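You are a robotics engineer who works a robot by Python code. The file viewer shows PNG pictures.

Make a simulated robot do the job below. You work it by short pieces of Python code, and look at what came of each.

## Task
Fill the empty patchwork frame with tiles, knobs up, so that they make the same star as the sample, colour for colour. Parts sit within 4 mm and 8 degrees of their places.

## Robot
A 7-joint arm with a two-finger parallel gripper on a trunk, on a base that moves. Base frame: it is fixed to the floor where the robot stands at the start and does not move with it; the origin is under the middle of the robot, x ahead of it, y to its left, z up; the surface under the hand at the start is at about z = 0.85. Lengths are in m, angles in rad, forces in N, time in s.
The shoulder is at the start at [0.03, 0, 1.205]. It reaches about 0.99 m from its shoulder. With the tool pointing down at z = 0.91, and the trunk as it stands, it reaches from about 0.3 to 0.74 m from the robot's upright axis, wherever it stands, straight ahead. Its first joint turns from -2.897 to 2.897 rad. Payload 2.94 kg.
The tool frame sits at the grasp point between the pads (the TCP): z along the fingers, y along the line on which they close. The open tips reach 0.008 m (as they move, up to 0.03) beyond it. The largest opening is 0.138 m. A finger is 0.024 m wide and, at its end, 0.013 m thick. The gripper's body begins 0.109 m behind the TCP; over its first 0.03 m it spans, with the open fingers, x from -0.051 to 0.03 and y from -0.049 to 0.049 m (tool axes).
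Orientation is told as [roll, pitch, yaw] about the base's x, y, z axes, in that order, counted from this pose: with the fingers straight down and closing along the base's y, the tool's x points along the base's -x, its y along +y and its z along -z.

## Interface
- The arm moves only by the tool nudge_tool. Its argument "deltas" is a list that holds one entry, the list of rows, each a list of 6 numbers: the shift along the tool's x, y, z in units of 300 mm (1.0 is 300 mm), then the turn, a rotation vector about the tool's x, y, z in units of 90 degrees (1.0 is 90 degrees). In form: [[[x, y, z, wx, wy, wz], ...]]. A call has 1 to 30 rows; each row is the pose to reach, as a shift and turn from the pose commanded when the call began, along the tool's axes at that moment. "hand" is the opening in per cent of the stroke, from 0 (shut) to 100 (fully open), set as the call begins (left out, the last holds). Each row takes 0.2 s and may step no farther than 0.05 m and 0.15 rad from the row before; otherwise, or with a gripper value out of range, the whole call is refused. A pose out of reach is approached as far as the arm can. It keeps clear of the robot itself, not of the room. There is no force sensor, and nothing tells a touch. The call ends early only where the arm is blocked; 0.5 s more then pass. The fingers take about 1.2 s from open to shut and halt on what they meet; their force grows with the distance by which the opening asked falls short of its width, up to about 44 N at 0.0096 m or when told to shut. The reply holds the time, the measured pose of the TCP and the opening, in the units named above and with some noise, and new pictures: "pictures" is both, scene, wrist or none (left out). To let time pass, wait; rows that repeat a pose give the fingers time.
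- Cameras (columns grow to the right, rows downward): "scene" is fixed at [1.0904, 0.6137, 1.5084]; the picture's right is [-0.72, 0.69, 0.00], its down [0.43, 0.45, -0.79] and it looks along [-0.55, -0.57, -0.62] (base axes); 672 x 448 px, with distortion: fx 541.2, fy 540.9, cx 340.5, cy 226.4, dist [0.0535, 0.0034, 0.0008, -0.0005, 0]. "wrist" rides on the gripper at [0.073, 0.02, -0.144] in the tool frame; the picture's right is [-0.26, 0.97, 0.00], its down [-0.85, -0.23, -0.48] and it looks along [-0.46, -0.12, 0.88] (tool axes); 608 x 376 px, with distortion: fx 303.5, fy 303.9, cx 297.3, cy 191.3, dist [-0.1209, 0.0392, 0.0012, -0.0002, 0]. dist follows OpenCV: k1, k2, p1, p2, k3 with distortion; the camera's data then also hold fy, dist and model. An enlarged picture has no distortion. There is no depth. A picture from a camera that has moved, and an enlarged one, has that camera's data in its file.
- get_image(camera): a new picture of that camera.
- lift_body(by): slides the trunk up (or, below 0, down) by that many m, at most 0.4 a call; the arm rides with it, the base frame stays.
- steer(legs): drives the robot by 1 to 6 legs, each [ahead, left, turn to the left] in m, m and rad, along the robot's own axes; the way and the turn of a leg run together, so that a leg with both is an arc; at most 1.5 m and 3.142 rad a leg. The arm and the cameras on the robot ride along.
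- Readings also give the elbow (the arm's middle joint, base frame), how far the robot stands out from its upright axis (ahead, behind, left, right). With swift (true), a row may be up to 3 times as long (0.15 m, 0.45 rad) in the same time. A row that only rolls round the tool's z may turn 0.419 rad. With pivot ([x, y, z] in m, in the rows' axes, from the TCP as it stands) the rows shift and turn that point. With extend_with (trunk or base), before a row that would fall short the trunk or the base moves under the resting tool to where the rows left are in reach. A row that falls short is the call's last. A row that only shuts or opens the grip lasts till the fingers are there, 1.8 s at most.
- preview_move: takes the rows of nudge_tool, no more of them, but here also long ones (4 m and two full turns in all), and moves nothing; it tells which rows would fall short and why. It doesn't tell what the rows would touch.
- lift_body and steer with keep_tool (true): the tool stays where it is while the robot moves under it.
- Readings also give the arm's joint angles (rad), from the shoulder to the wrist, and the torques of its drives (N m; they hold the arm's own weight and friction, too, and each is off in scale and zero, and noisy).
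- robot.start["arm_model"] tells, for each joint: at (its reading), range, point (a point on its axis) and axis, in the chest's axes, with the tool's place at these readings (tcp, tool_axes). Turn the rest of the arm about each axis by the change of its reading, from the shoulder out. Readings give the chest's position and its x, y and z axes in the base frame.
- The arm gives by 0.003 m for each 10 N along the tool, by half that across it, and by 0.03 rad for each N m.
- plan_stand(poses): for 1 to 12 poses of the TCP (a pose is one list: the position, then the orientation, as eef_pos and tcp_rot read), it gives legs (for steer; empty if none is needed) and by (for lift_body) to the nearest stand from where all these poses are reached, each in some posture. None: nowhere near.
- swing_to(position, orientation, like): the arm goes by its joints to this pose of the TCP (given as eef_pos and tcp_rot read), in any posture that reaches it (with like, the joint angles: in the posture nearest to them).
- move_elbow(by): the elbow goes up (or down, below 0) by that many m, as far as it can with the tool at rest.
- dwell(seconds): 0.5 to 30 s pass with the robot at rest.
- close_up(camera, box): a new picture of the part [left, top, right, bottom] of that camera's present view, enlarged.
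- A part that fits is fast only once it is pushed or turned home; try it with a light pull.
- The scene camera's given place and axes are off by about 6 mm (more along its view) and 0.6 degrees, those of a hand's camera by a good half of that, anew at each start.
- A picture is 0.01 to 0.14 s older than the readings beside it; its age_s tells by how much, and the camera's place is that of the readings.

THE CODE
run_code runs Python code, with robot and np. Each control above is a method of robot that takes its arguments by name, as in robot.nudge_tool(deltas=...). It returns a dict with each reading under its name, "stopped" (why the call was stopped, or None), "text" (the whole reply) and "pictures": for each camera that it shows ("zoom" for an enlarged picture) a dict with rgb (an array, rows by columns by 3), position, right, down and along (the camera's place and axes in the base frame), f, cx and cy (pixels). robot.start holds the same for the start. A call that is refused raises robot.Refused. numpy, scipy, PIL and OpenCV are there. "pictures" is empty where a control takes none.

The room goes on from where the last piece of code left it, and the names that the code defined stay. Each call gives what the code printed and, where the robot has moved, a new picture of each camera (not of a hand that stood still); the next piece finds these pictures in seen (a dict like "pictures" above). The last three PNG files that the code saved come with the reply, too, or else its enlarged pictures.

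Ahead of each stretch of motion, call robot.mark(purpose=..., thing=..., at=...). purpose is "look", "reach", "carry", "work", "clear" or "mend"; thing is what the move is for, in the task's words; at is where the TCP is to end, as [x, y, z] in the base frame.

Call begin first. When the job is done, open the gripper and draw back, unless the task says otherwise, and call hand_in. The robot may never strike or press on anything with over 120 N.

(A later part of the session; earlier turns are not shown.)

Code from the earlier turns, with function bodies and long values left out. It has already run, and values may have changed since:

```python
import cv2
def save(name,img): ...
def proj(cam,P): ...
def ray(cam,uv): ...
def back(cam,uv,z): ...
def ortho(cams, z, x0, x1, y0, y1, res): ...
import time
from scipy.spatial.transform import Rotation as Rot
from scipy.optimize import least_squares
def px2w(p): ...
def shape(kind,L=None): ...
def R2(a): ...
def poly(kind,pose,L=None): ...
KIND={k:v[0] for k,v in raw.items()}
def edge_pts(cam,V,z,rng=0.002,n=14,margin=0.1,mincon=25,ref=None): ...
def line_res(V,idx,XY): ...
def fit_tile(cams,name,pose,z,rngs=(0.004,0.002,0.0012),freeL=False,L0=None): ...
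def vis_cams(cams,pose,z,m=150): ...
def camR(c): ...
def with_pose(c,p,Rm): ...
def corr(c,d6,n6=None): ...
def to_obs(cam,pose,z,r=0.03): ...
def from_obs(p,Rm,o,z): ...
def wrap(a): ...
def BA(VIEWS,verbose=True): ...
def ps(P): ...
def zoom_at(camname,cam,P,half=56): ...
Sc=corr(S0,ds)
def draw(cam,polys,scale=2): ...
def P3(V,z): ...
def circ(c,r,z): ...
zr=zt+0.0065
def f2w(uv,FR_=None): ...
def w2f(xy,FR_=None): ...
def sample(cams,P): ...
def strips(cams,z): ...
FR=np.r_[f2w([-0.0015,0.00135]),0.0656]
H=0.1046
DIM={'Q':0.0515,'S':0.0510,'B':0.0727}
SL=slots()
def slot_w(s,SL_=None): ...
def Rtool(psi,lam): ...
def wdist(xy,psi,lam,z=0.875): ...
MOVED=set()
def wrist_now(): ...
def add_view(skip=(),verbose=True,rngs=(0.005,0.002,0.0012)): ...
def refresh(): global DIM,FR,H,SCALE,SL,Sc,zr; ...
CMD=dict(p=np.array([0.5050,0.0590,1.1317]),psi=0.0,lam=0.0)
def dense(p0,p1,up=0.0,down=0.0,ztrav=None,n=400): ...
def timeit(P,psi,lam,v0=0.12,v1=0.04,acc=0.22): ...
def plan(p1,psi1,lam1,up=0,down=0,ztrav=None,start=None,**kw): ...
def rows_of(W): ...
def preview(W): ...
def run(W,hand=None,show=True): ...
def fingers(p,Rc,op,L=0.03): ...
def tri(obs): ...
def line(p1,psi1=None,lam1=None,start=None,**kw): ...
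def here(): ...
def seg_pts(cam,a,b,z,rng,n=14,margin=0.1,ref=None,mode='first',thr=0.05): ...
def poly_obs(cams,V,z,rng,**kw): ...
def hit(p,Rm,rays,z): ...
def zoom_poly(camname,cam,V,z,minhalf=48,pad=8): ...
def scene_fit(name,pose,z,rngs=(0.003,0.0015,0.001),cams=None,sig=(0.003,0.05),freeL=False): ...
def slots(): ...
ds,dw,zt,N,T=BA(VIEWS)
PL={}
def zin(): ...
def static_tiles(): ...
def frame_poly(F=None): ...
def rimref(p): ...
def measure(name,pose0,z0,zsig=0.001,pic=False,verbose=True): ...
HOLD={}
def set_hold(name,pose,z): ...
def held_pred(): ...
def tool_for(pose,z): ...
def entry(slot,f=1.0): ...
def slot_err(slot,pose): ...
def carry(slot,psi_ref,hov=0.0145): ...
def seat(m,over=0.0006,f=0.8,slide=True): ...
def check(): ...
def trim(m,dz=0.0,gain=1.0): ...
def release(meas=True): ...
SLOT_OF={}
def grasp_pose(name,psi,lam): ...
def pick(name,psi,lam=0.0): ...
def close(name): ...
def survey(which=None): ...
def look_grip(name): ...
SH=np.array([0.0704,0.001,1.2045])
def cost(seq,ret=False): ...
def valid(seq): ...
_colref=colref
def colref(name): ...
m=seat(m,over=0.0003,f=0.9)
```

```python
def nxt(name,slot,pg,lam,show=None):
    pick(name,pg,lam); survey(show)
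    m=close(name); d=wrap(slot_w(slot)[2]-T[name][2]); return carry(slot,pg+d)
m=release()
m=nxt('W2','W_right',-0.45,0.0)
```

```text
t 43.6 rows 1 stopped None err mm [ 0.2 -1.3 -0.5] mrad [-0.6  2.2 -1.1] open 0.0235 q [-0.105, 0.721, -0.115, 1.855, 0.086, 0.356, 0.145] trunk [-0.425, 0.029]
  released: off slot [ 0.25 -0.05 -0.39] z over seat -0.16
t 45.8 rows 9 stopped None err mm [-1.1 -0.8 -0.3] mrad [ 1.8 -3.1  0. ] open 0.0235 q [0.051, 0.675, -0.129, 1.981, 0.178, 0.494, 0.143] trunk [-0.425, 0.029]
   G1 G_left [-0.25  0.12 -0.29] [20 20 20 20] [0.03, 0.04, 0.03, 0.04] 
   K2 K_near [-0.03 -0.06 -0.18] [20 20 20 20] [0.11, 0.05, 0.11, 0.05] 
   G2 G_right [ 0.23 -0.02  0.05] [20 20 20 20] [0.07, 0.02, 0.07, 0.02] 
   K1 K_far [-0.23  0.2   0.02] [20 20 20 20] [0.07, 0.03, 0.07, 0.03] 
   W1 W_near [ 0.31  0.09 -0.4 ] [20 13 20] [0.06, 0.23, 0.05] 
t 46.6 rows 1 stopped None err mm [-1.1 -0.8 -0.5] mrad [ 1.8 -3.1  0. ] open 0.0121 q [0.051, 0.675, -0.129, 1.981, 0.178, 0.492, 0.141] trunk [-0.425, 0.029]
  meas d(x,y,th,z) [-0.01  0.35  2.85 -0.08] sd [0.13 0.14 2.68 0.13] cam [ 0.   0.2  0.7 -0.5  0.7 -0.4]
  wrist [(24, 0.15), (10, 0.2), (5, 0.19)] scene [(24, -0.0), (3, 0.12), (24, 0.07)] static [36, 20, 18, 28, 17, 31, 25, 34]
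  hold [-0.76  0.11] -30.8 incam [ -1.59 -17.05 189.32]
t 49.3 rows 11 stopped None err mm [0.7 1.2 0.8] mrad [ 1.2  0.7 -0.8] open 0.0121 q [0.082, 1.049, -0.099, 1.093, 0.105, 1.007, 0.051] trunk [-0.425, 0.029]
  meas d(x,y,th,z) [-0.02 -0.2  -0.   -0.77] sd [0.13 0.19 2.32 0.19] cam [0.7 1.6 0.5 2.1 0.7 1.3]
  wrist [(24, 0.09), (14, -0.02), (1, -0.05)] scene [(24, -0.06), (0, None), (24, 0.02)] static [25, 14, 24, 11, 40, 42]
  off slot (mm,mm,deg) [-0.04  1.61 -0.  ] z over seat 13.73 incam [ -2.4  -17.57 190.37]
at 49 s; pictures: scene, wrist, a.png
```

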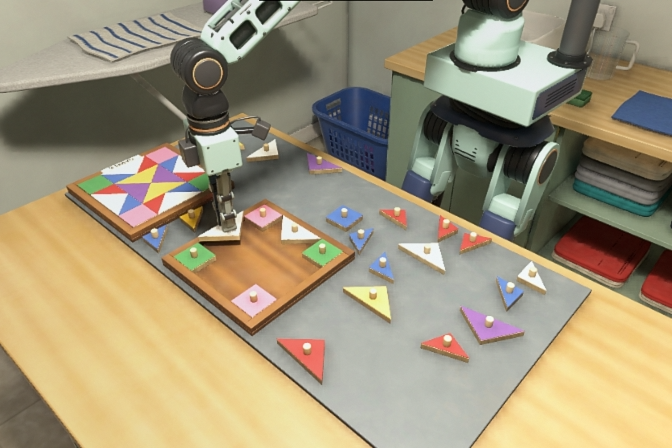

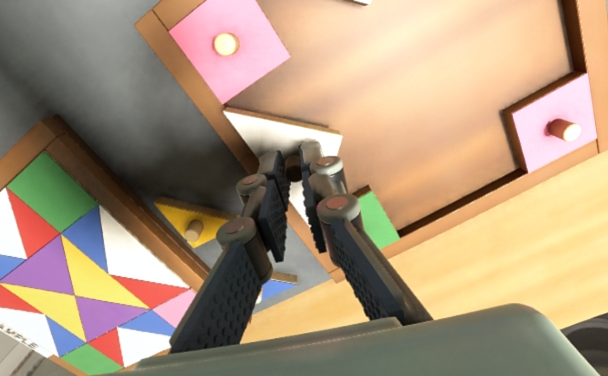

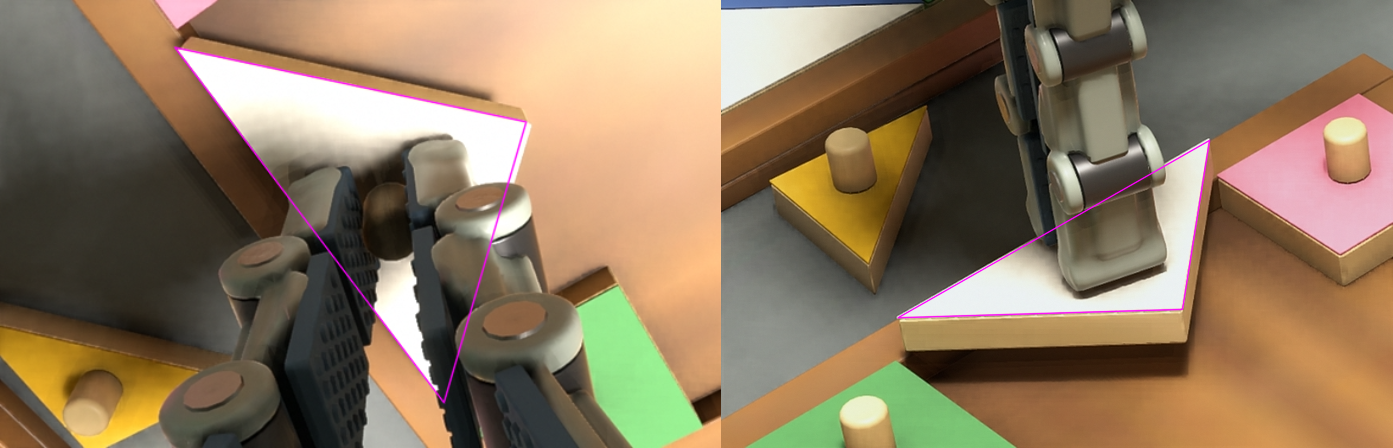

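```python
ov=[(P3(poly('B',m['pose']),m['z']),(255,0,255))]
save('a.png',draw(m['hw'],ov,2)); save('b.png',draw(m['hs'],ov,2))
f=scene_fit('W2',m['pose'],m['z'],cams=[m['hs']],freeL=True); print(f['L'],f['cnt'],f['edge'],slot_err('W_right',f['pose']))
```

```text
0.07310299826158954 [20 11 20] [0.0, -0.0, 0.0] [-0.01825125  1.06894199  0.10337173]
at 49 s; pictures: a.png, b.png
```

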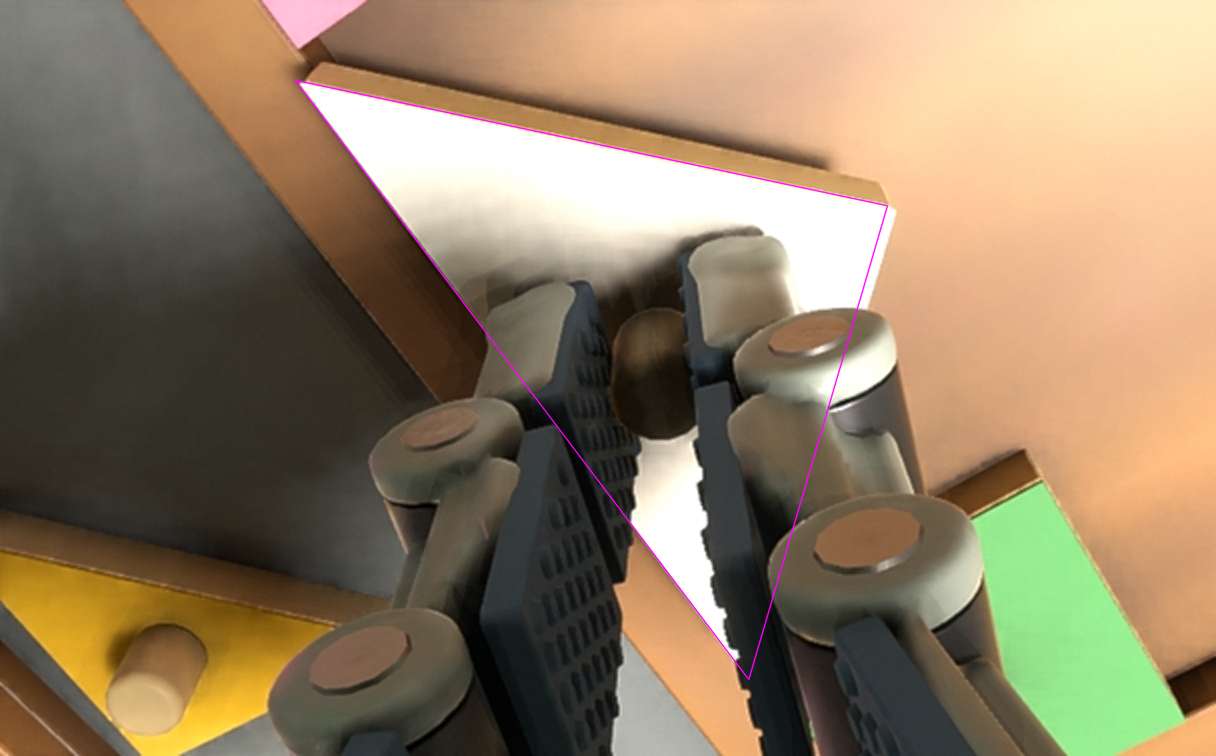

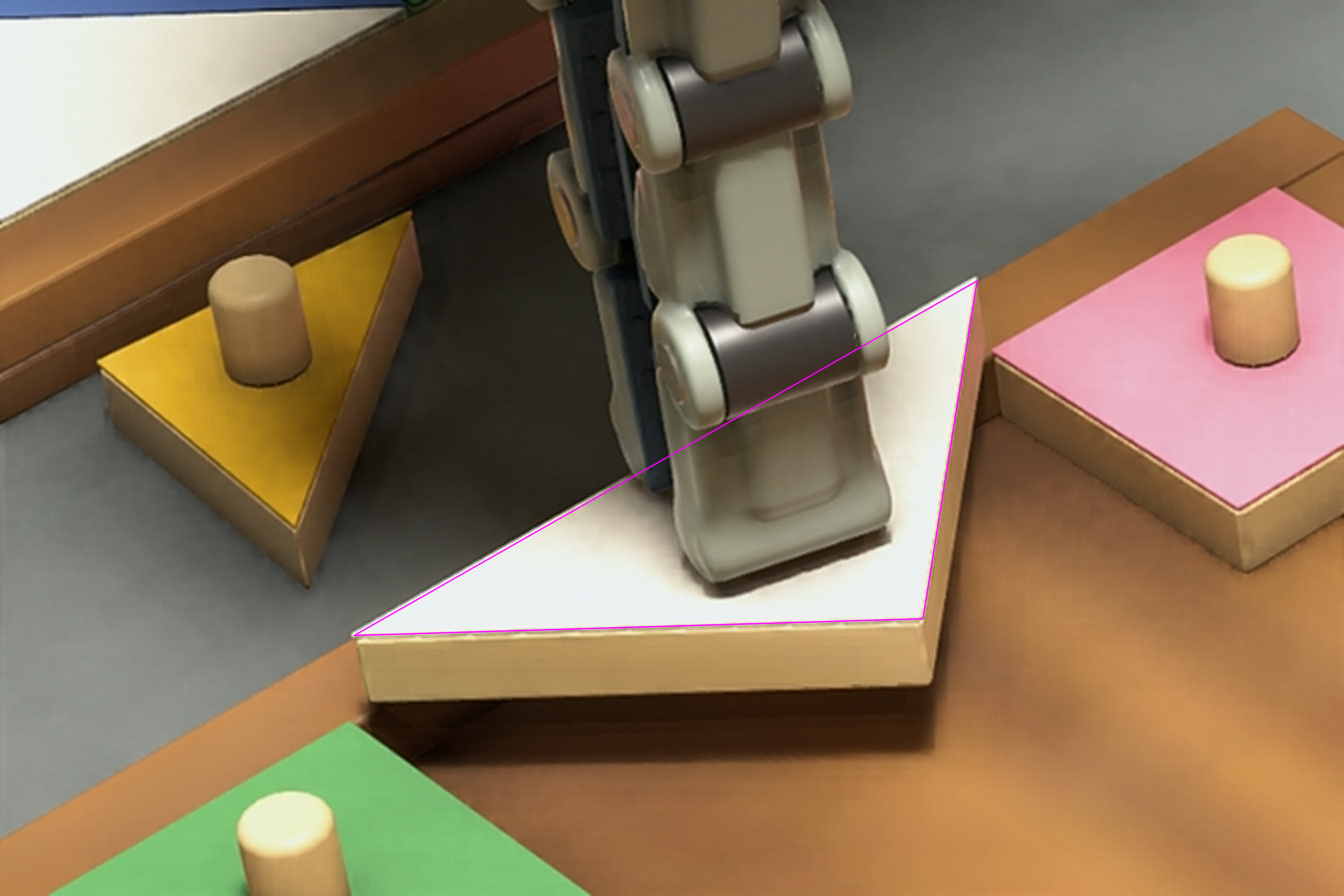

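```python
def measure(name,pose0,z0,zsig=0.0007,pic=False,verbose=True):
    kind=KIND[name]; w=wrist_now(); wc=corr(w,dw); p_w=wc['position']; R_w=camR(wc); R_s=camR(Sc); p_s=Sc['position']
    st=[]
    for k,p,z in sorted(static_tiles(),key=lambda a:np.linalg.norm(a[1][:2]-pose0[:2])):
        if k==name or len(st)>=10: continue
        V=poly(KIND[k],p); zz_=zoom_poly('wrist',wc,V,z)
        if zz_ is not None: st.append((k,V,z,zz_))
    hw=zoom_poly('wrist',wc,poly(kind,pose0),z0,pad=14); hs=corr(zoom_poly('scene',Sc,poly(kind,pose0),z0),ds)
    fz=[robot.close_up(camera='wrist',box=[l,t,l+304,t+188])['pictures']['zoom'] for l in (0,304) for t in (0,170)]
    b0={'W':0.0002,'Y':0.0001,'K':0.00008}.get(name[0],0.00004)
    x=np.r_[pose0,z0,np.zeros(6),b0,b0]; x0=x.copy()
    for rng in (0.0035,0.002,0.0013):
        pw=p_w+x[4:7]; Rw=Rot.from_rotvec(x[7:10]).as_matrix()@R_w; mk=lambda c: with_pose(c,pw,Rw)
        mg=0.08 if rng<0.003 else 0.16
        O=[(V,z,*poly_obs([mk(c)],V,z,rng,ref=colref(k),n=10,margin=0.15),0.6 if k[0]=='W' else 1.0,0.2 if k[0]=='W' else 0.04) for k,V,z,c in st]
        O.append((frame_poly(),zr,*poly_obs([mk(c) for c in fz],frame_poly(),zr,max(rng,0.0015),ref=rimref,n=24,margin=0.04,mode='max',thr=0.1),0.35,0))
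        O=[o for o in O if len(o[2])]
        Vh=poly(kind,x[:3])
        iw,rw=poly_obs([mk(hw)],Vh,x[3],rng,ref=colref(name),n=24,margin=mg); is_,rs=poly_obs([hs],Vh,x[3],rng,ref=colref(name),n=24,margin=mg)
        def parts(x):
            pw=p_w+x[4:7]; Rw=Rot.from_rotvec(x[7:10]).as_matrix()@R_w; Vh=poly(kind,x[:3])
            return [(line_res(Vh,iw,hit(pw,Rw,rw,x[3]))-x[10])*1000,(line_res(Vh,is_,hit(p_s,R_s,rs,x[3]))-x[11])*1000]+[(line_res(V,i,hit(pw,Rw,r,z))*1000-b)*wt for V,z,i,r,wt,b in O]
        def res(x,fs):
            e=np.concatenate(parts(x)); e=np.sign(e)*fs*np.sqrt(np.log1p((e/fs)**2))/0.5
            return np.r_[e,(x-x0)/[.004,.004,.05,zsig,.001,.001,.001,.002,.002,.002,.00015,.00015]]
        for fs in (0.9,0.3): s=least_squares(res,x,args=(fs,),x_scale=1e-3); x=s.x
    sd=np.sqrt(np.diag(np.linalg.inv(s.jac.T@s.jac))); pr=parts(x); nv=len(shape(kind))
    ed=lambda i,e:[(int(((i==j)&(np.abs(e)<0.4)).sum()),round(float(np.median(e[(i==j)&(np.abs(e)<0.4)])),2) if ((i==j)&(np.abs(e)<0.4)).any() else None) for j in range(nv)]
    if verbose:
        print('  meas d(x,y,th,z)',np.round((x-x0)[:4]*1000,2),'sd',np.round(sd[:4]*1000,2),'bias',np.round(x[10:]*1000,2))
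        print('  wrist',ed(iw,pr[0]),'scene',ed(is_,pr[1]),'static',sum(int((np.abs(e)<0.3).sum()) for e in pr[2:]))
    pw=p_w+x[4:7]; Rw=Rot.from_rotvec(x[7:10]).as_matrix()@R_w
    out=dict(pose=x[:3].copy(),z=x[3],sd=sd[:4],hw=with_pose(hw,pw,Rw),hs=hs,pw=pw,Rw=Rw,nw=int((np.abs(pr[0])<0.4).sum()),ns=int((np.abs(pr[1])<0.4).sum()))
    out['incam']=Rw.T@(np.r_[x[:2],x[3]]-pw)
    if pic:
        ov=[(P3(poly(kind,x[:3]),x[3]),(255,0,255))]
        save('a.png',np.hstack([cv2.resize(draw(out['hw'],ov,1),(721,448)),draw(hs,ov,1)]))
    return out
def survey(which=None):
    for k in (PL if which is None else which):
        f=scene_fit(k,PL[k],zin(),rngs=(0.0015,0.001),sig=(0.001,0.02),freeL=True)
        if f is None: print('  ',k,'hidden'); continue
        ok=(f['cnt']>=6).all() and abs(f['L']-DIM[KIND[k]])<0.0015
        mv=np.abs(f['pose']-PL[k])*[1000,1000,57.3]
        if (not ok) or mv.max()>0.12 or which is not None or k==list(PL)[-1]: print('  ',k,SLOT_OF[k],np.round(slot_err(SLOT_OF[k],f['pose']),2),f['cnt'],round(f['L']*1000,1),'' if ok else '(partial)')
        if ok: PL[k]=f['pose']
survey()
m=check()
```

```text
W1 W_near [ 0.15  0.07 -0.52] [20 19 20] 72.6 
  meas d(x,y,th,z) [0.53 0.39 0.22 0.09] sd [0.12 0.17 2.56 0.17] bias [0.3  0.24]
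  wrist [(24, 0.09), (13, -0.07), (4, -0.02)] scene [(24, -0.05), (12, 0.1), (24, 0.03)] static 164
  off slot (mm,mm,deg) [0.56 2.15 0.01] z over seat 14.59 incam [ -1.58 -16.99 189.73]
at 49 s; pictures: a.png
```

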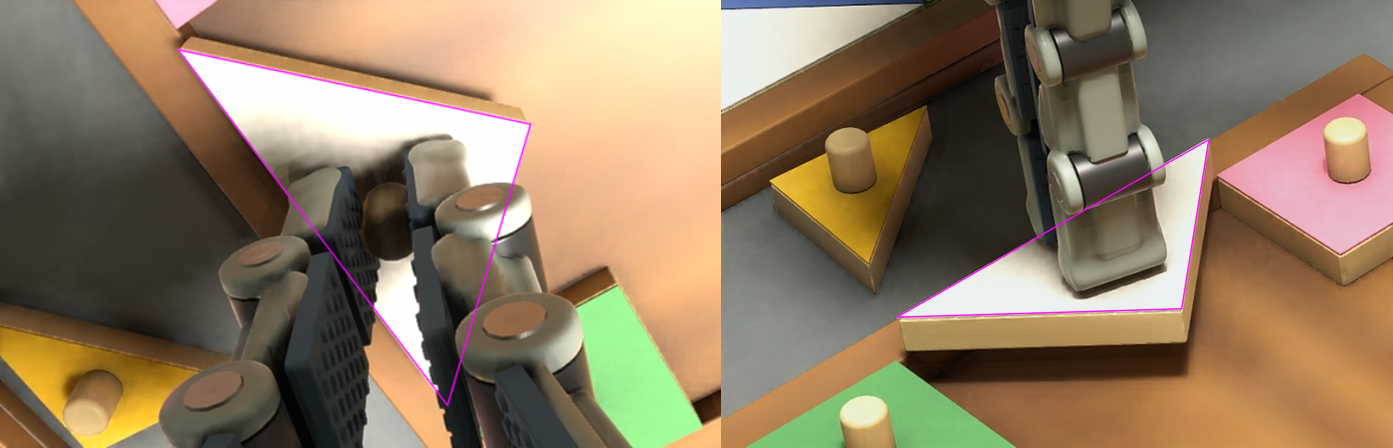

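```python
m=seat(m,over=0.0003,f=0.9)
```

```text
t 50.4 rows 4 stopped None err mm [ 0.   0.  -0.6] mrad [ 1.7  2.7 -0.5] open 0.0121 q [0.087, 1.072, -0.098, 1.094, 0.105, 0.984, 0.045] trunk [-0.425, 0.029]
  meas d(x,y,th,z) [-1.01 -0.19  0.32 -0.13] sd [0.15 0.21 2.45 0.21] bias [0.13 0.25]
  wrist [(24, -0.06), (13, -0.01), (1, -0.11)] scene [(24, 0.03), (13, -0.02), (24, -0.0)] static 148
  off slot (mm,mm,deg) [-1.02 -0.13  0.02] z over seat 0.17 incam [ -1.87 -17.23 189.77]
at 50 s; pictures: scene, wrist, a.png
```

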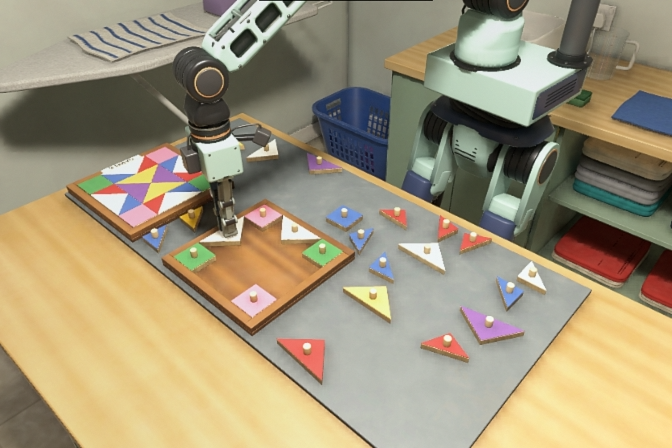

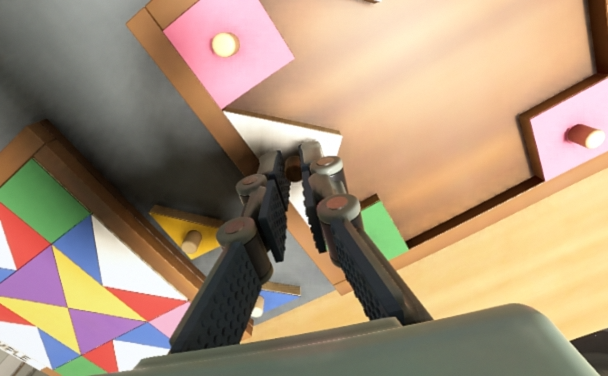

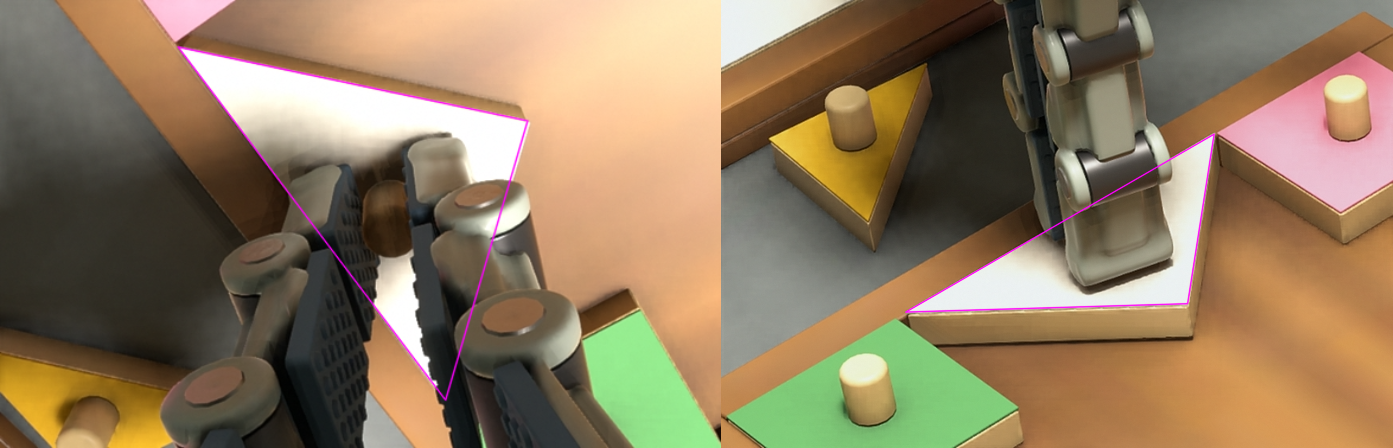

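```python
m=trim(m,dz=0.0001,gain=0.9)
```

```text
t 51.1 rows 1 stopped None err mm [-1.1  0.3 -0.1] mrad [ 1.7  2.7 -0.2] open 0.0121 q [0.087, 1.073, -0.098, 1.089, 0.105, 0.986, 0.047] trunk [-0.425, 0.029]
  meas d(x,y,th,z) [ 0.71 -0.    1.06  0.1 ] sd [0.14 0.19 2.54 0.2 ] bias [0.24 0.21]
  wrist [(24, 0.08), (13, -0.11), (3, -0.14)] scene [(24, -0.09), (13, 0.11), (24, 0.03)] static 146
  off slot (mm,mm,deg) [ 0.61 -0.06  0.06] z over seat 0.38 incam [ -1.51 -16.79 189.59]
at 51 s; pictures: scene, wrist, a.png
```

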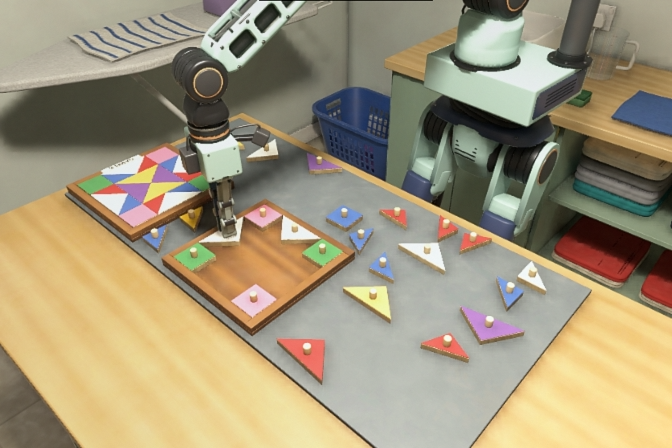

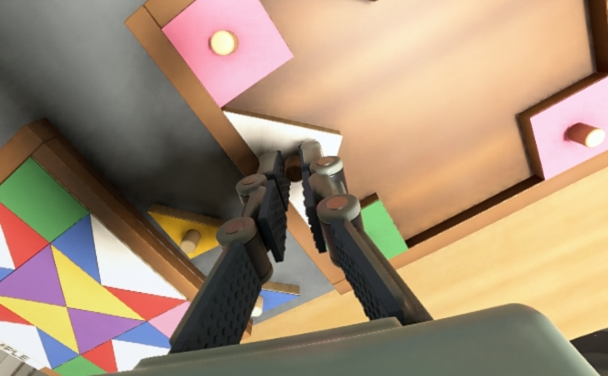

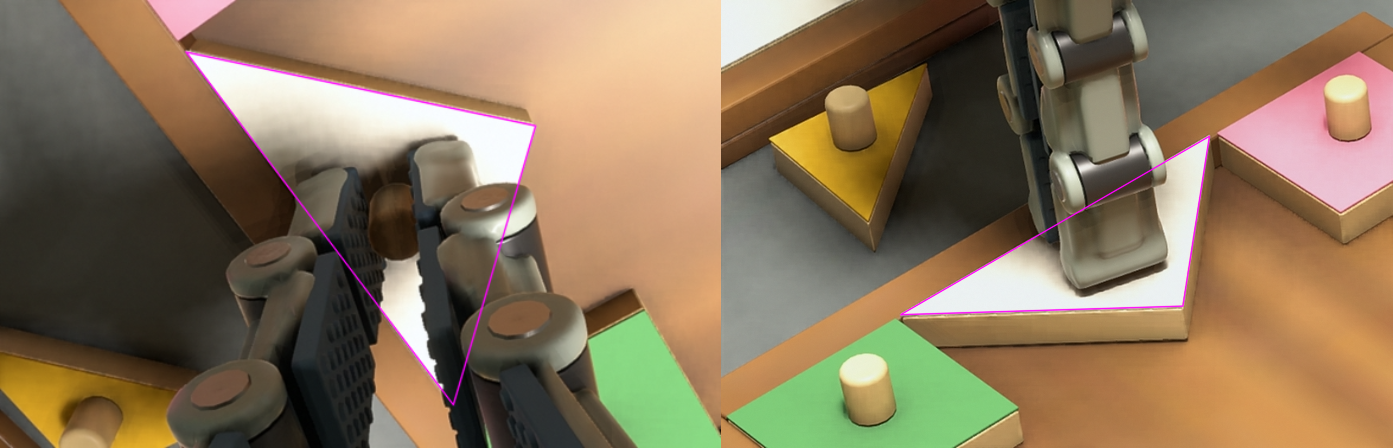

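```python
m=release()
m=nxt('W4','W_far',-1.1,0.12)
```

```text
t 51.6 rows 1 stopped None err mm [-1.2  0.3  0. ] mrad [ 1.2  0.7 -0.2] open 0.0237 q [0.087, 1.073, -0.098, 1.089, 0.105, 0.986, 0.047] trunk [-0.425, 0.029]
  released: off slot [ 0.11  0.   -0.04] z over seat -0.06
t 54.6 rows 13 stopped None err mm [ 1.4 -0.8 -0.6] mrad [3.1 0.5 1.1] open 0.0237 q [0.351, 0.71, -0.297, 1.946, 0.332, 0.424, 0.232] trunk [-0.425, 0.029]
   W2 W_right [ 0.19  0.   -0.13] [20 18 20] 72.7 
t 55.3 rows 1 stopped None err mm [ 1.5 -0.8 -0.7] mrad [3.1 0.5 1.1] open 0.0119 q [0.351, 0.71, -0.297, 1.946, 0.332, 0.424, 0.232] trunk [-0.425, 0.029]
  meas d(x,y,th,z) [ 0.17  0.16 -1.58  0.01] sd [0.16 0.22 2.68 0.14] bias [0.15 0.25]
  wrist [(24, -0.02), (6, -0.01), (24, -0.0)] scene [(23, 0.03), (10, 0.04), (24, 0.02)] static 19
  hold [2.12 0.03] -32.03 incam [ -1.82 -18.53 189.89]
t 59.1 rows 17 stopped None err mm [-0.3  0.2 -1.5] mrad [ 3.2 -3.2 -2.6] open 0.0119 q [0.026, 1.192, 0.044, 0.801, 0.002, 1.033, -0.339] trunk [-0.425, 0.029]
  meas d(x,y,th,z) [-0.33  0.45 -3.61 -0.14] sd [0.08 0.14 2.43 0.14] bias [0.21 0.12]
  wrist [(18, -0.06), (7, -0.1), (22, 0.12)] scene [(8, 0.06), (23, 0.01), (23, -0.07)] static 191
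  off slot (mm,mm,deg) [-2.1   0.47 -0.21] z over seat 14.36 incam [ -1.87 -18.5  190.11]
at 59 s; pictures: scene, wrist, a.png
```

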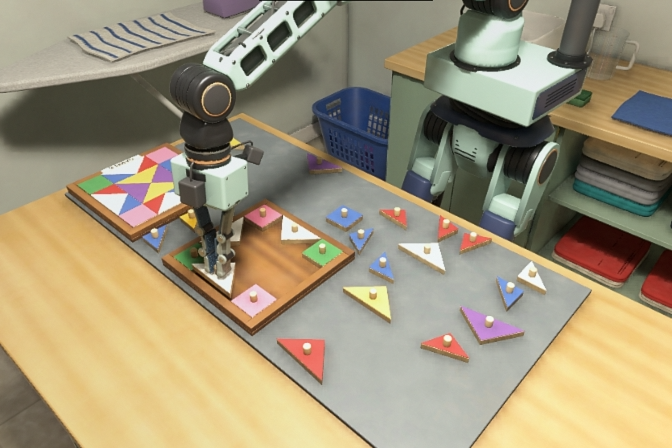

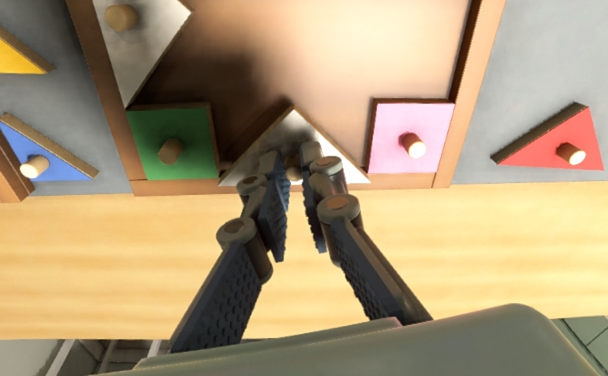

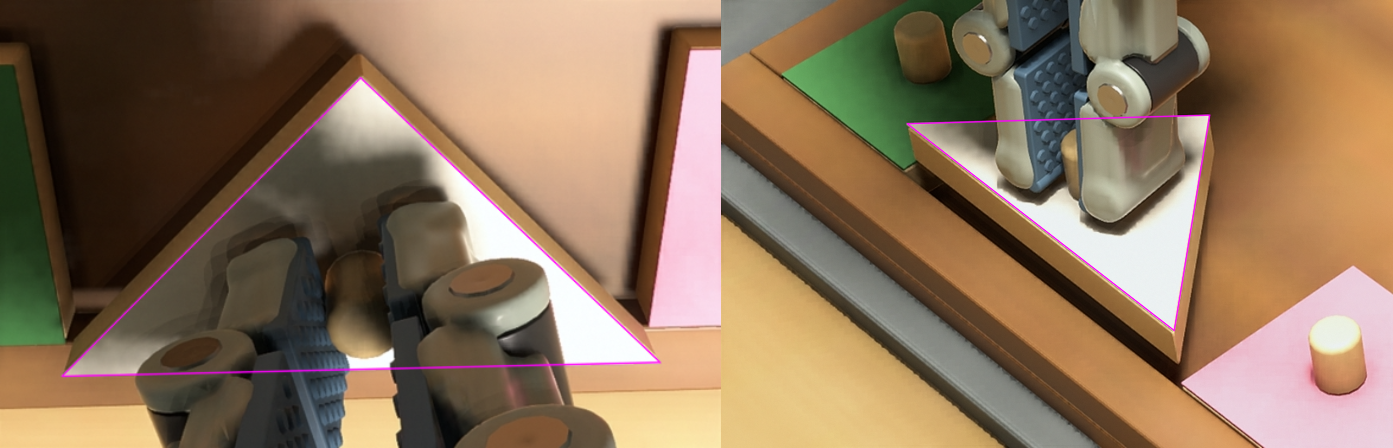

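```python
def home(m,tol=0.6,atol=0.6):
    e=slot_err(HOLD['slot'],m['pose']); dz=(m['z']-zin())*1000
    return np.abs(e[:2]).max()<tol and abs(e[2])<atol and -0.8<dz<1.0 and m['nw']+m['ns']>50
m=seat(m,over=0.0003,f=0.9)
if home(m):
    m=release(); m=nxt('W3','W_left',-0.7,0.0)
```

```text
t 60.1 rows 4 stopped None err mm [-0.7 -1.3 -0.2] mrad [ 2.9 -2.2  2.8] open 0.0119 q [0.028, 1.223, 0.045, 0.778, 0.0, 1.025, -0.347] trunk [-0.425, 0.029]
  meas d(x,y,th,z) [-0.66 -0.23  6.31  0.06] sd [0.08 0.15 2.46 0.16] bias [0.19 0.12]
  wrist [(11, -0.01), (7, -0.1), (23, 0.07)] scene [(4, 0.05), (23, -0.01), (23, -0.04)] static 129
  off slot (mm,mm,deg) [-0.68 -0.19  0.36] z over seat 0.36 incam [ -1.93 -18.49 189.67]
at 60 s; pictures: scene, wrist, a.png
```

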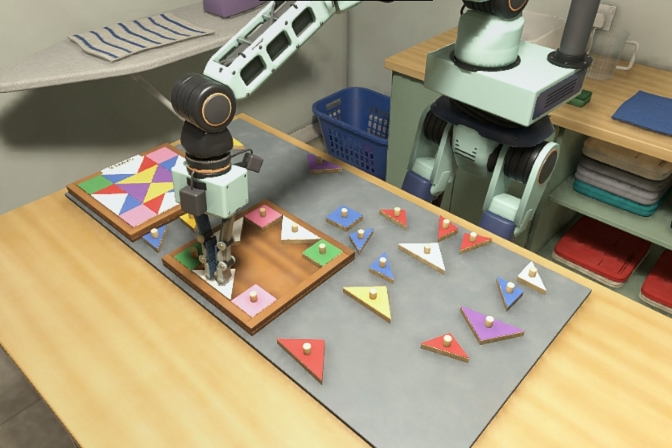

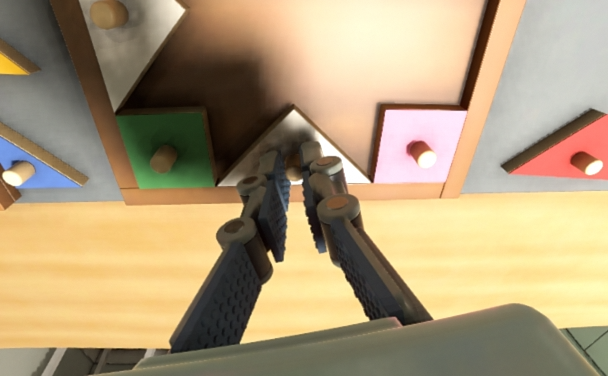

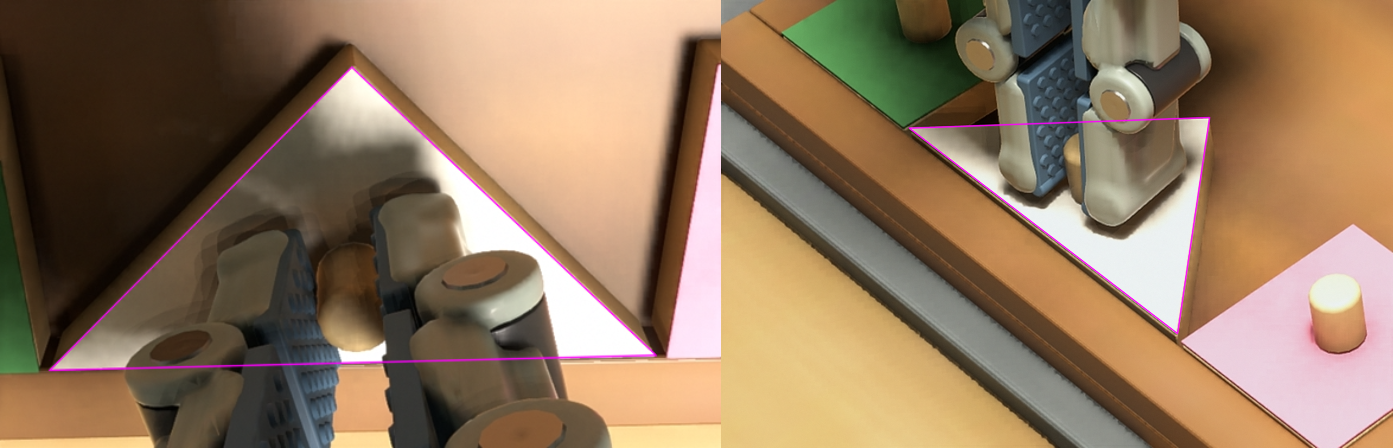

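```python
m=trim(m,dz=0.0,gain=0.75)
def seat(m,over=0.0003,f=0.9):
    name=HOLD['name']; slot=HOLD['slot']; set_hold(name,m['pose'],m['z'])
    rad=CMD['p'][:2]-SH[:2]; r_=np.linalg.norm(rad); ff=np.r_[rad/r_*np.interp(r_,[0.56,0.64],[0,0.00045]),0]
    p1,psi=tool_for(entry(slot,f),zin()+0.0115); p2,_=tool_for(entry(slot,f),zin()+0.005); p3,_=tool_for(entry(slot,f*0.6),zin()+over+0.0008)
    p4,_=tool_for(slot_w(slot),zin()+over); l=CMD['lam']
    run([(p1+ff/2,psi,l),(p2+ff,psi,l),(p3+ff,psi,l),(p4+ff,psi,l)]); time.sleep(0.5)
    return check()
if home(m):
    m=release(); m=nxt('W3','W_left',-0.7,0.0)
```

```text
t 60.5 rows 1 stopped None err mm [-0.8 -0.4 -0.5] mrad [ 1.9 -2.5 -1. ] open 0.0119 q [0.026, 1.222, 0.044, 0.78, 0.002, 1.025, -0.339] trunk [-0.425, 0.029]
  meas d(x,y,th,z) [-0.31  0.03 -2.22  0.66] sd [0.08 0.14 2.44 0.16] bias [0.17 0.15]
  wrist [(11, -0.02), (7, 0.14), (23, 0.04)] scene [(4, -0.05), (24, -0.03), (23, 0.01)] static 171
  off slot (mm,mm,deg) [-0.48  0.   -0.13] z over seat 1.02 incam [ -1.88 -18.59 190.1 ]
at 61 s; pictures: scene, wrist, a.png
```

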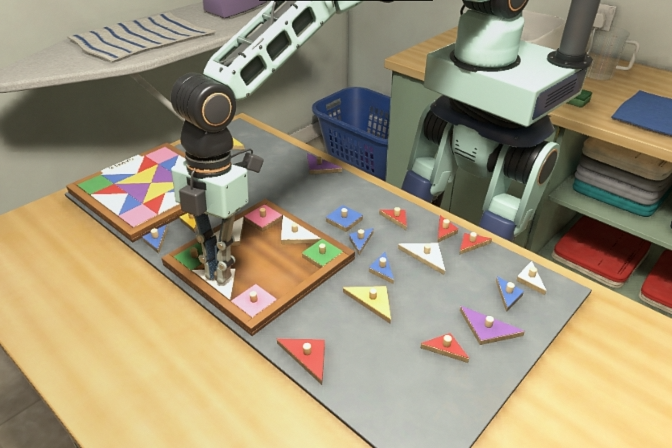

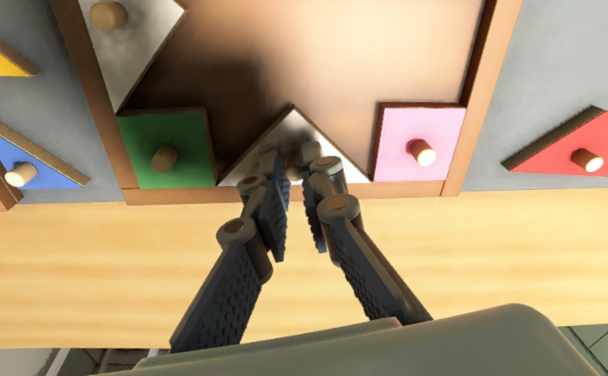

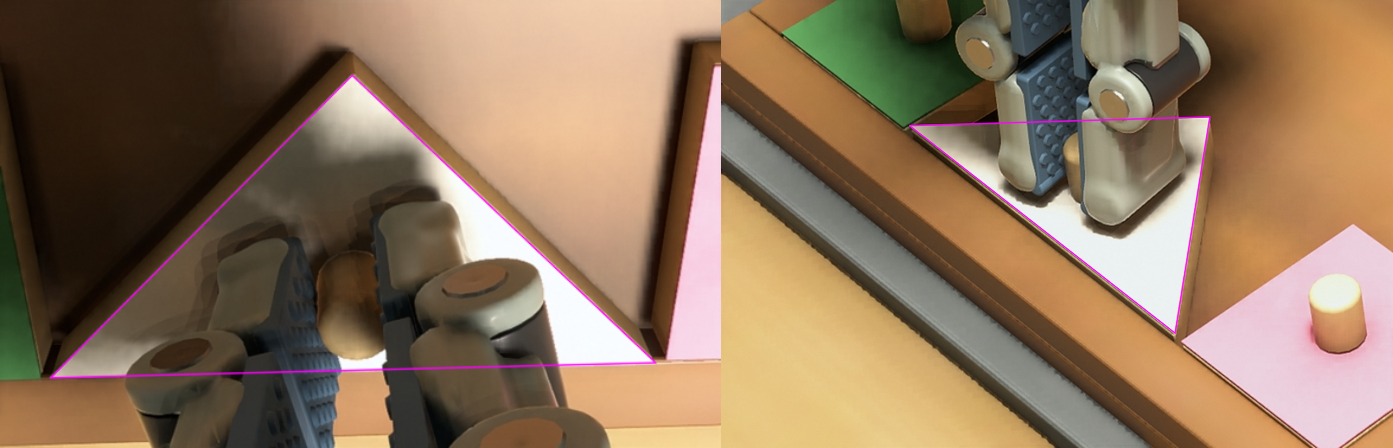

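```python
m=release(); m=nxt('W3','W_left',-0.7,0.0)
```

```text
t 61.1 rows 1 stopped None err mm [-0.5 -0.  -0.5] mrad [ 1.3 -0.6 -1. ] open 0.0237 q [0.026, 1.223, 0.044, 0.775, 0.002, 1.028, -0.339] trunk [-0.425, 0.029]
  released: off slot [-0.06  0.28  0.24] z over seat -0.01
t 64.6 rows 15 stopped None err mm [-0.7 -0.9 -0.5] mrad [ 2.7  1.6 -1. ] open 0.0237 q [-0.602, 0.688, -0.187, 1.963, 0.244, 0.511, 0.941] trunk [-0.425, 0.029]
   W4 W_far [-0.01  0.3   0.17] [20 20 20] 72.5 
t 65.3 rows 1 stopped None err mm [-0.8 -0.9 -0.5] mrad [0. 0. 1.] open 0.012 q [-0.602, 0.688, -0.187, 1.963, 0.244, 0.511, 0.941] trunk [-0.425, 0.029]
  meas d(x,y,th,z) [-0.75 -0.76 -2.96 -0.08] sd [0.11 0.13 2.36 0.12] bias [0.17 0.15]
  wrist [(6, -0.02), (13, 0.0), (24, 0.01)] scene [(12, -0.02), (22, 0.01), (22, -0.02)] static 136
  hold [-0.68 -1.27] -30.8 incam [ -1.85 -17.16 189.38]
t 69.1 rows 17 stopped None err mm [-1.3  0.3  0. ] mrad [ 0.   0.  -1.9] open 0.012 q [-0.051, 1.011, 0.159, 1.178, -0.164, 0.963, -0.66] trunk [-0.425, 0.029]
  meas d(x,y,th,z) [-1.67  1.31 -0.8   0.8 ] sd [0.13 0.09 2.45 0.11] bias [0.08 0.12]
  wrist [(3, -0.15), (14, -0.02), (24, -0.06)] scene [(15, -0.02), (19, -0.02), (15, -0.0)] static 211
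  off slot (mm,mm,deg) [-1.58 -0.38 -0.05] z over seat 15.3 incam [ -1.87 -17.04 189.  ]
at 69 s; pictures: scene, wrist, a.png
```

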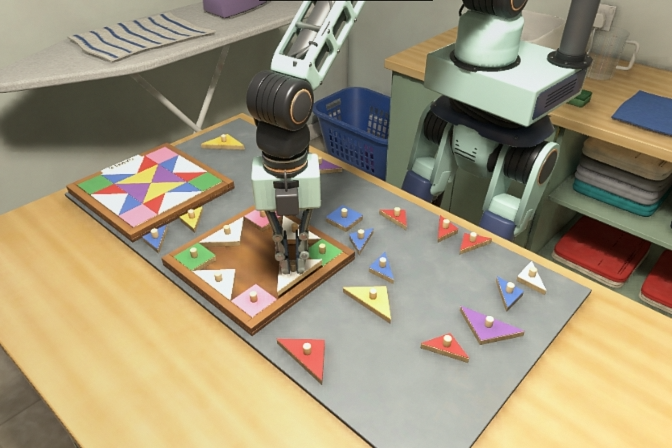

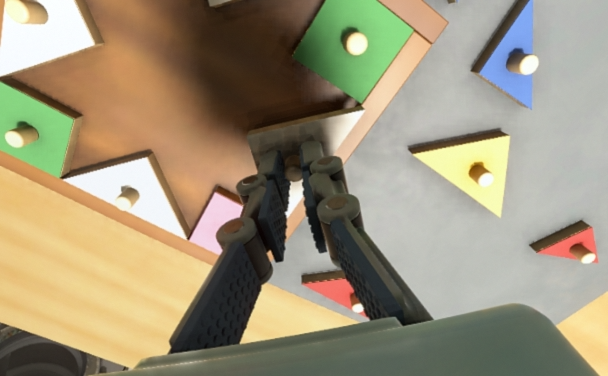

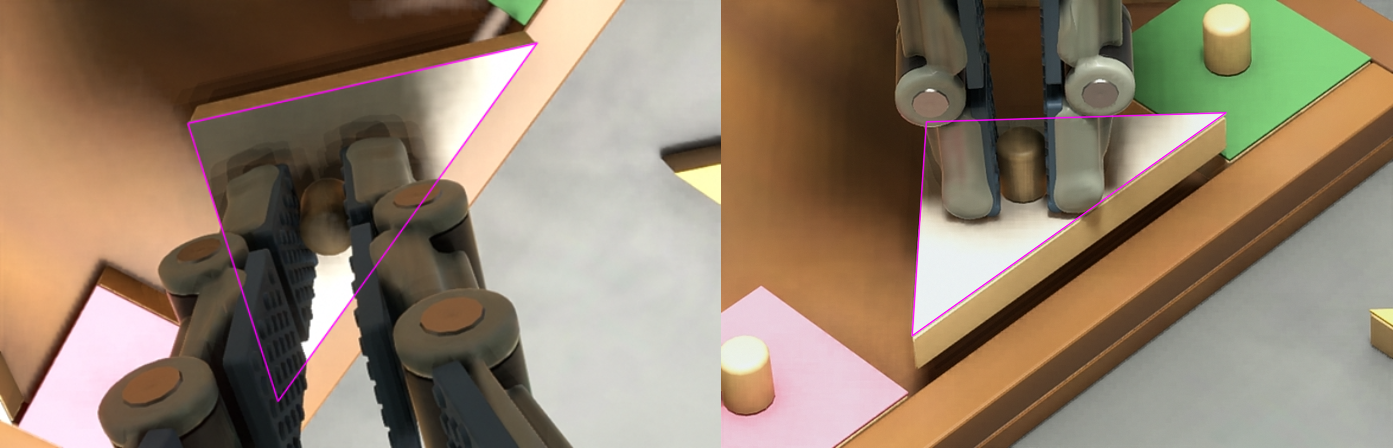

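```python
def seat(m,over=0.0003,f=0.9,ffs=0.0002):
    name=HOLD['name']; slot=HOLD['slot']; set_hold(name,m['pose'],m['z'])
    rad=CMD['p'][:2]-SH[:2]; r_=np.linalg.norm(rad); ff=np.r_[rad/r_*np.interp(r_,[0.56,0.64],[0,ffs]),0]
    e=np.linalg.norm(m['pose'][:2]-entry(slot,f)[:2])
    p1,psi=tool_for(entry(slot,f),zin()+(0.013 if e>0.001 else 0.0115)); p2,_=tool_for(entry(slot,f),zin()+(0.007 if e>0.001 else 0.005)); p3,_=tool_for(entry(slot,f*0.6),zin()+over+0.001)
    p4,_=tool_for(slot_w(slot),zin()+over); l=CMD['lam']
    run([(p1+ff/2,psi,l),(p2+ff,psi,l),(p3+ff,psi,l),(p4+ff,psi,l)]); time.sleep(0.5)
    return check()
def close(name):
    r=run(here(),hand=4); time.sleep(0.3); MOVED.add(name)
    m=measure(name,T[name],zt,zsig=0.0002,pic=True,verbose=False); set_hold(name,m['pose'],zt); print('  hold',np.round(HOLD['d']*1000,2),round(HOLD['dz']*1000,2),'incam',np.round(m['incam']*1000,2),'dth',round(np.degrees(m['pose'][2]-T[name][2]),2),m['nw'],m['ns'])
    HOLD['d'][1]=-0.0001
    if not 0.0095<r['opening']<0.0135: raise RuntimeError('grip')
    return m
m=seat(m)
```

```text
t 70.3 rows 4 stopped None err mm [-0.3 -0.8 -0.6] mrad [ 0.   0.  -2.7] open 0.012 q [-0.054, 1.042, 0.157, 1.162, -0.168, 0.948, -0.658] trunk [-0.425, 0.029]
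  meas d(x,y,th,z) [ 0.17 -0.26 -2.54 -0.31] sd [0.15 0.09 2.56 0.12] bias [0.17 0.11]
  wrist [(2, -0.27), (13, -0.02), (24, 0.04)] scene [(15, -0.01), (20, -0.01), (10, 0.01)] static 186
  off slot (mm,mm,deg) [ 0.32 -0.26 -0.15] z over seat -0.01 incam [ -1.91 -17.13 188.92]
at 70 s; pictures: scene, wrist, a.png
```

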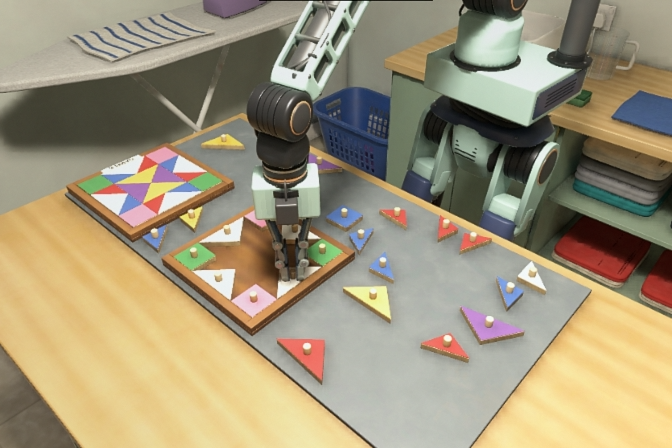

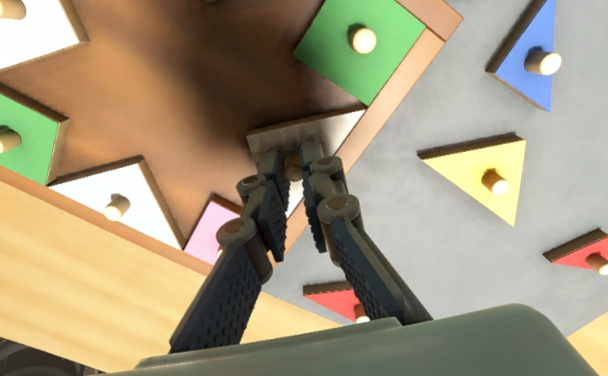

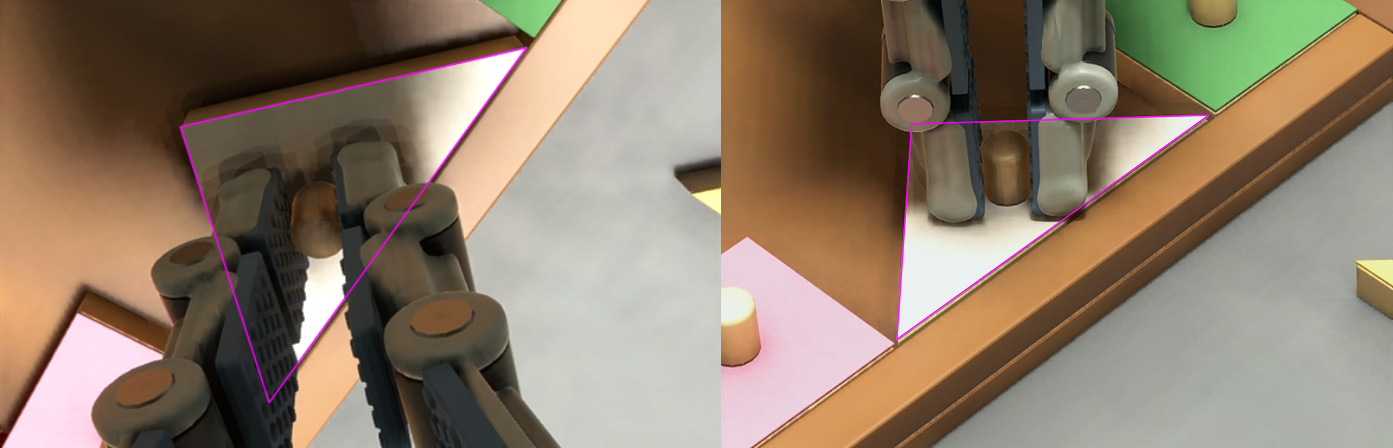

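```python
def gap(A,B):
    """separation of two convex ccw polygons (negative: overlap)"""
    def one(A,B):
        t=np.roll(A,-1,0)-A; n=np.c_[t[:,1],-t[:,0]]/np.linalg.norm(t,axis=1)[:,None]
        return max(((B-a)@nn).min() for a,nn in zip(A,n))
    return max(one(A,B),one(B,A))
def gaps(kind,pose,skip=None):
    V=poly(kind,pose); g={SLOT_OF[k]:gap(V,poly(KIND[k],p)) for k,p in PL.items() if k!=skip}
    g['wall']=H-np.abs(w2f(V)).max(); return {k:round(v*1000,2) for k,v in g.items() if v<0.006}
def adapt(slot):
    kind,p,e=slots()[slot]; k=['far','left','near','right'].index(slot[2:]); tang=R2(k*np.pi/2)@[0,1.]
    best=None
    for s in np.arange(-0.001,0.00101,0.00005):
        q=p.copy(); q[:2]+=s*tang; g=gaps(kind,np.r_[f2w(q[:2]),q[2]+FR[2]]); sc_=min(v for n,v in g.items() if n!='wall' and (n[0] in 'KG' or n=='W_'+slot[2:]))
        if best is None or sc_>best[0]: best=(sc_,q,g,s)
    SL[slot]=(kind,best[1],e); print('  slot',slot,'shift',round(best[3]*1000,2),best[2],'entry',gaps(kind,entry(slot,0.9)))
def nxt(name,slot,pg,lam,show=None):
    pick(name,pg,lam); survey(show)
    if slot[0] in 'BR': adapt(slot)
    m=close(name); d=wrap(slot_w(slot)[2]-T[name][2]); m=carry(slot,pg+d); print('  gaps below',gaps(KIND[name],m['pose'])); return m
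m=release(); m=nxt('B4','B_far',0.15,0.07)
```

```text
t 70.8 rows 1 stopped None err mm [-0.4 -0.6 -0.7] mrad [ 0.   0.  -2.7] open 0.0242 q [-0.054, 1.042, 0.157, 1.162, -0.168, 0.948, -0.658] trunk [-0.425, 0.029]
  released: off slot [ 0.19 -0.14 -0.11] z over seat -0.1
t 74.0 rows 14 stopped None err mm [-0.5  0.6 -0.2] mrad [-1.4 -4.3 -4.1] open 0.0242 q [-0.82, 0.77, -0.079, 1.763, 0.023, 0.553, 0.602] trunk [-0.425, 0.029]
   W3 W_left [ 0.18 -0.05 -0.11] [20 20 20] 72.4 
  slot B_far shift 0.05 {'K_far': np.float64(0.83), 'W_far': np.float64(0.79), 'wall': np.float64(0.9)} entry {'K_far': np.float64(1.91), 'W_far': np.float64(1.94), 'wall': np.float64(3.6)}
t 74.8 rows 1 stopped None err mm [-0.6  0.5 -0.2] mrad [-1.4 -4.3 -4.1] open 0.0123 q [-0.82, 0.77, -0.079, 1.763, 0.023, 0.553, 0.602] trunk [-0.425, 0.029]
  hold [ 0.85 -0.23] -31.57 incam [ -2.11 -18.5  189.44] dth 0.55 9 23
t 78.4 rows 16 stopped None err mm [-0.2 -0.5 -0.2] mrad [-2.4 -3.5  2.4] open 0.0123 q [-0.061, 1.161, -0.019, 0.859, 0.028, 1.049, -0.134] trunk [-0.425, 0.029]
  meas d(x,y,th,z) [-1.13 -0.27 -2.82  0.05] sd [ 0.53  0.71 13.52  0.68] bias [0.05 0.03]
  wrist [(0, None), (0, None), (0, None)] scene [(0, None), (12, 0.01), (11, 0.0)] static 244
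  off slot (mm,mm,deg) [-4.14 -1.4  -0.16] z over seat 14.55 incam [ -2.31 -19.   189.8 ]
  gaps below {'K_far': np.float64(2.19), 'W_far': np.float64(2.64), 'wall': np.float64(4.99)}
at 78 s; pictures: scene, wrist, a.png
```

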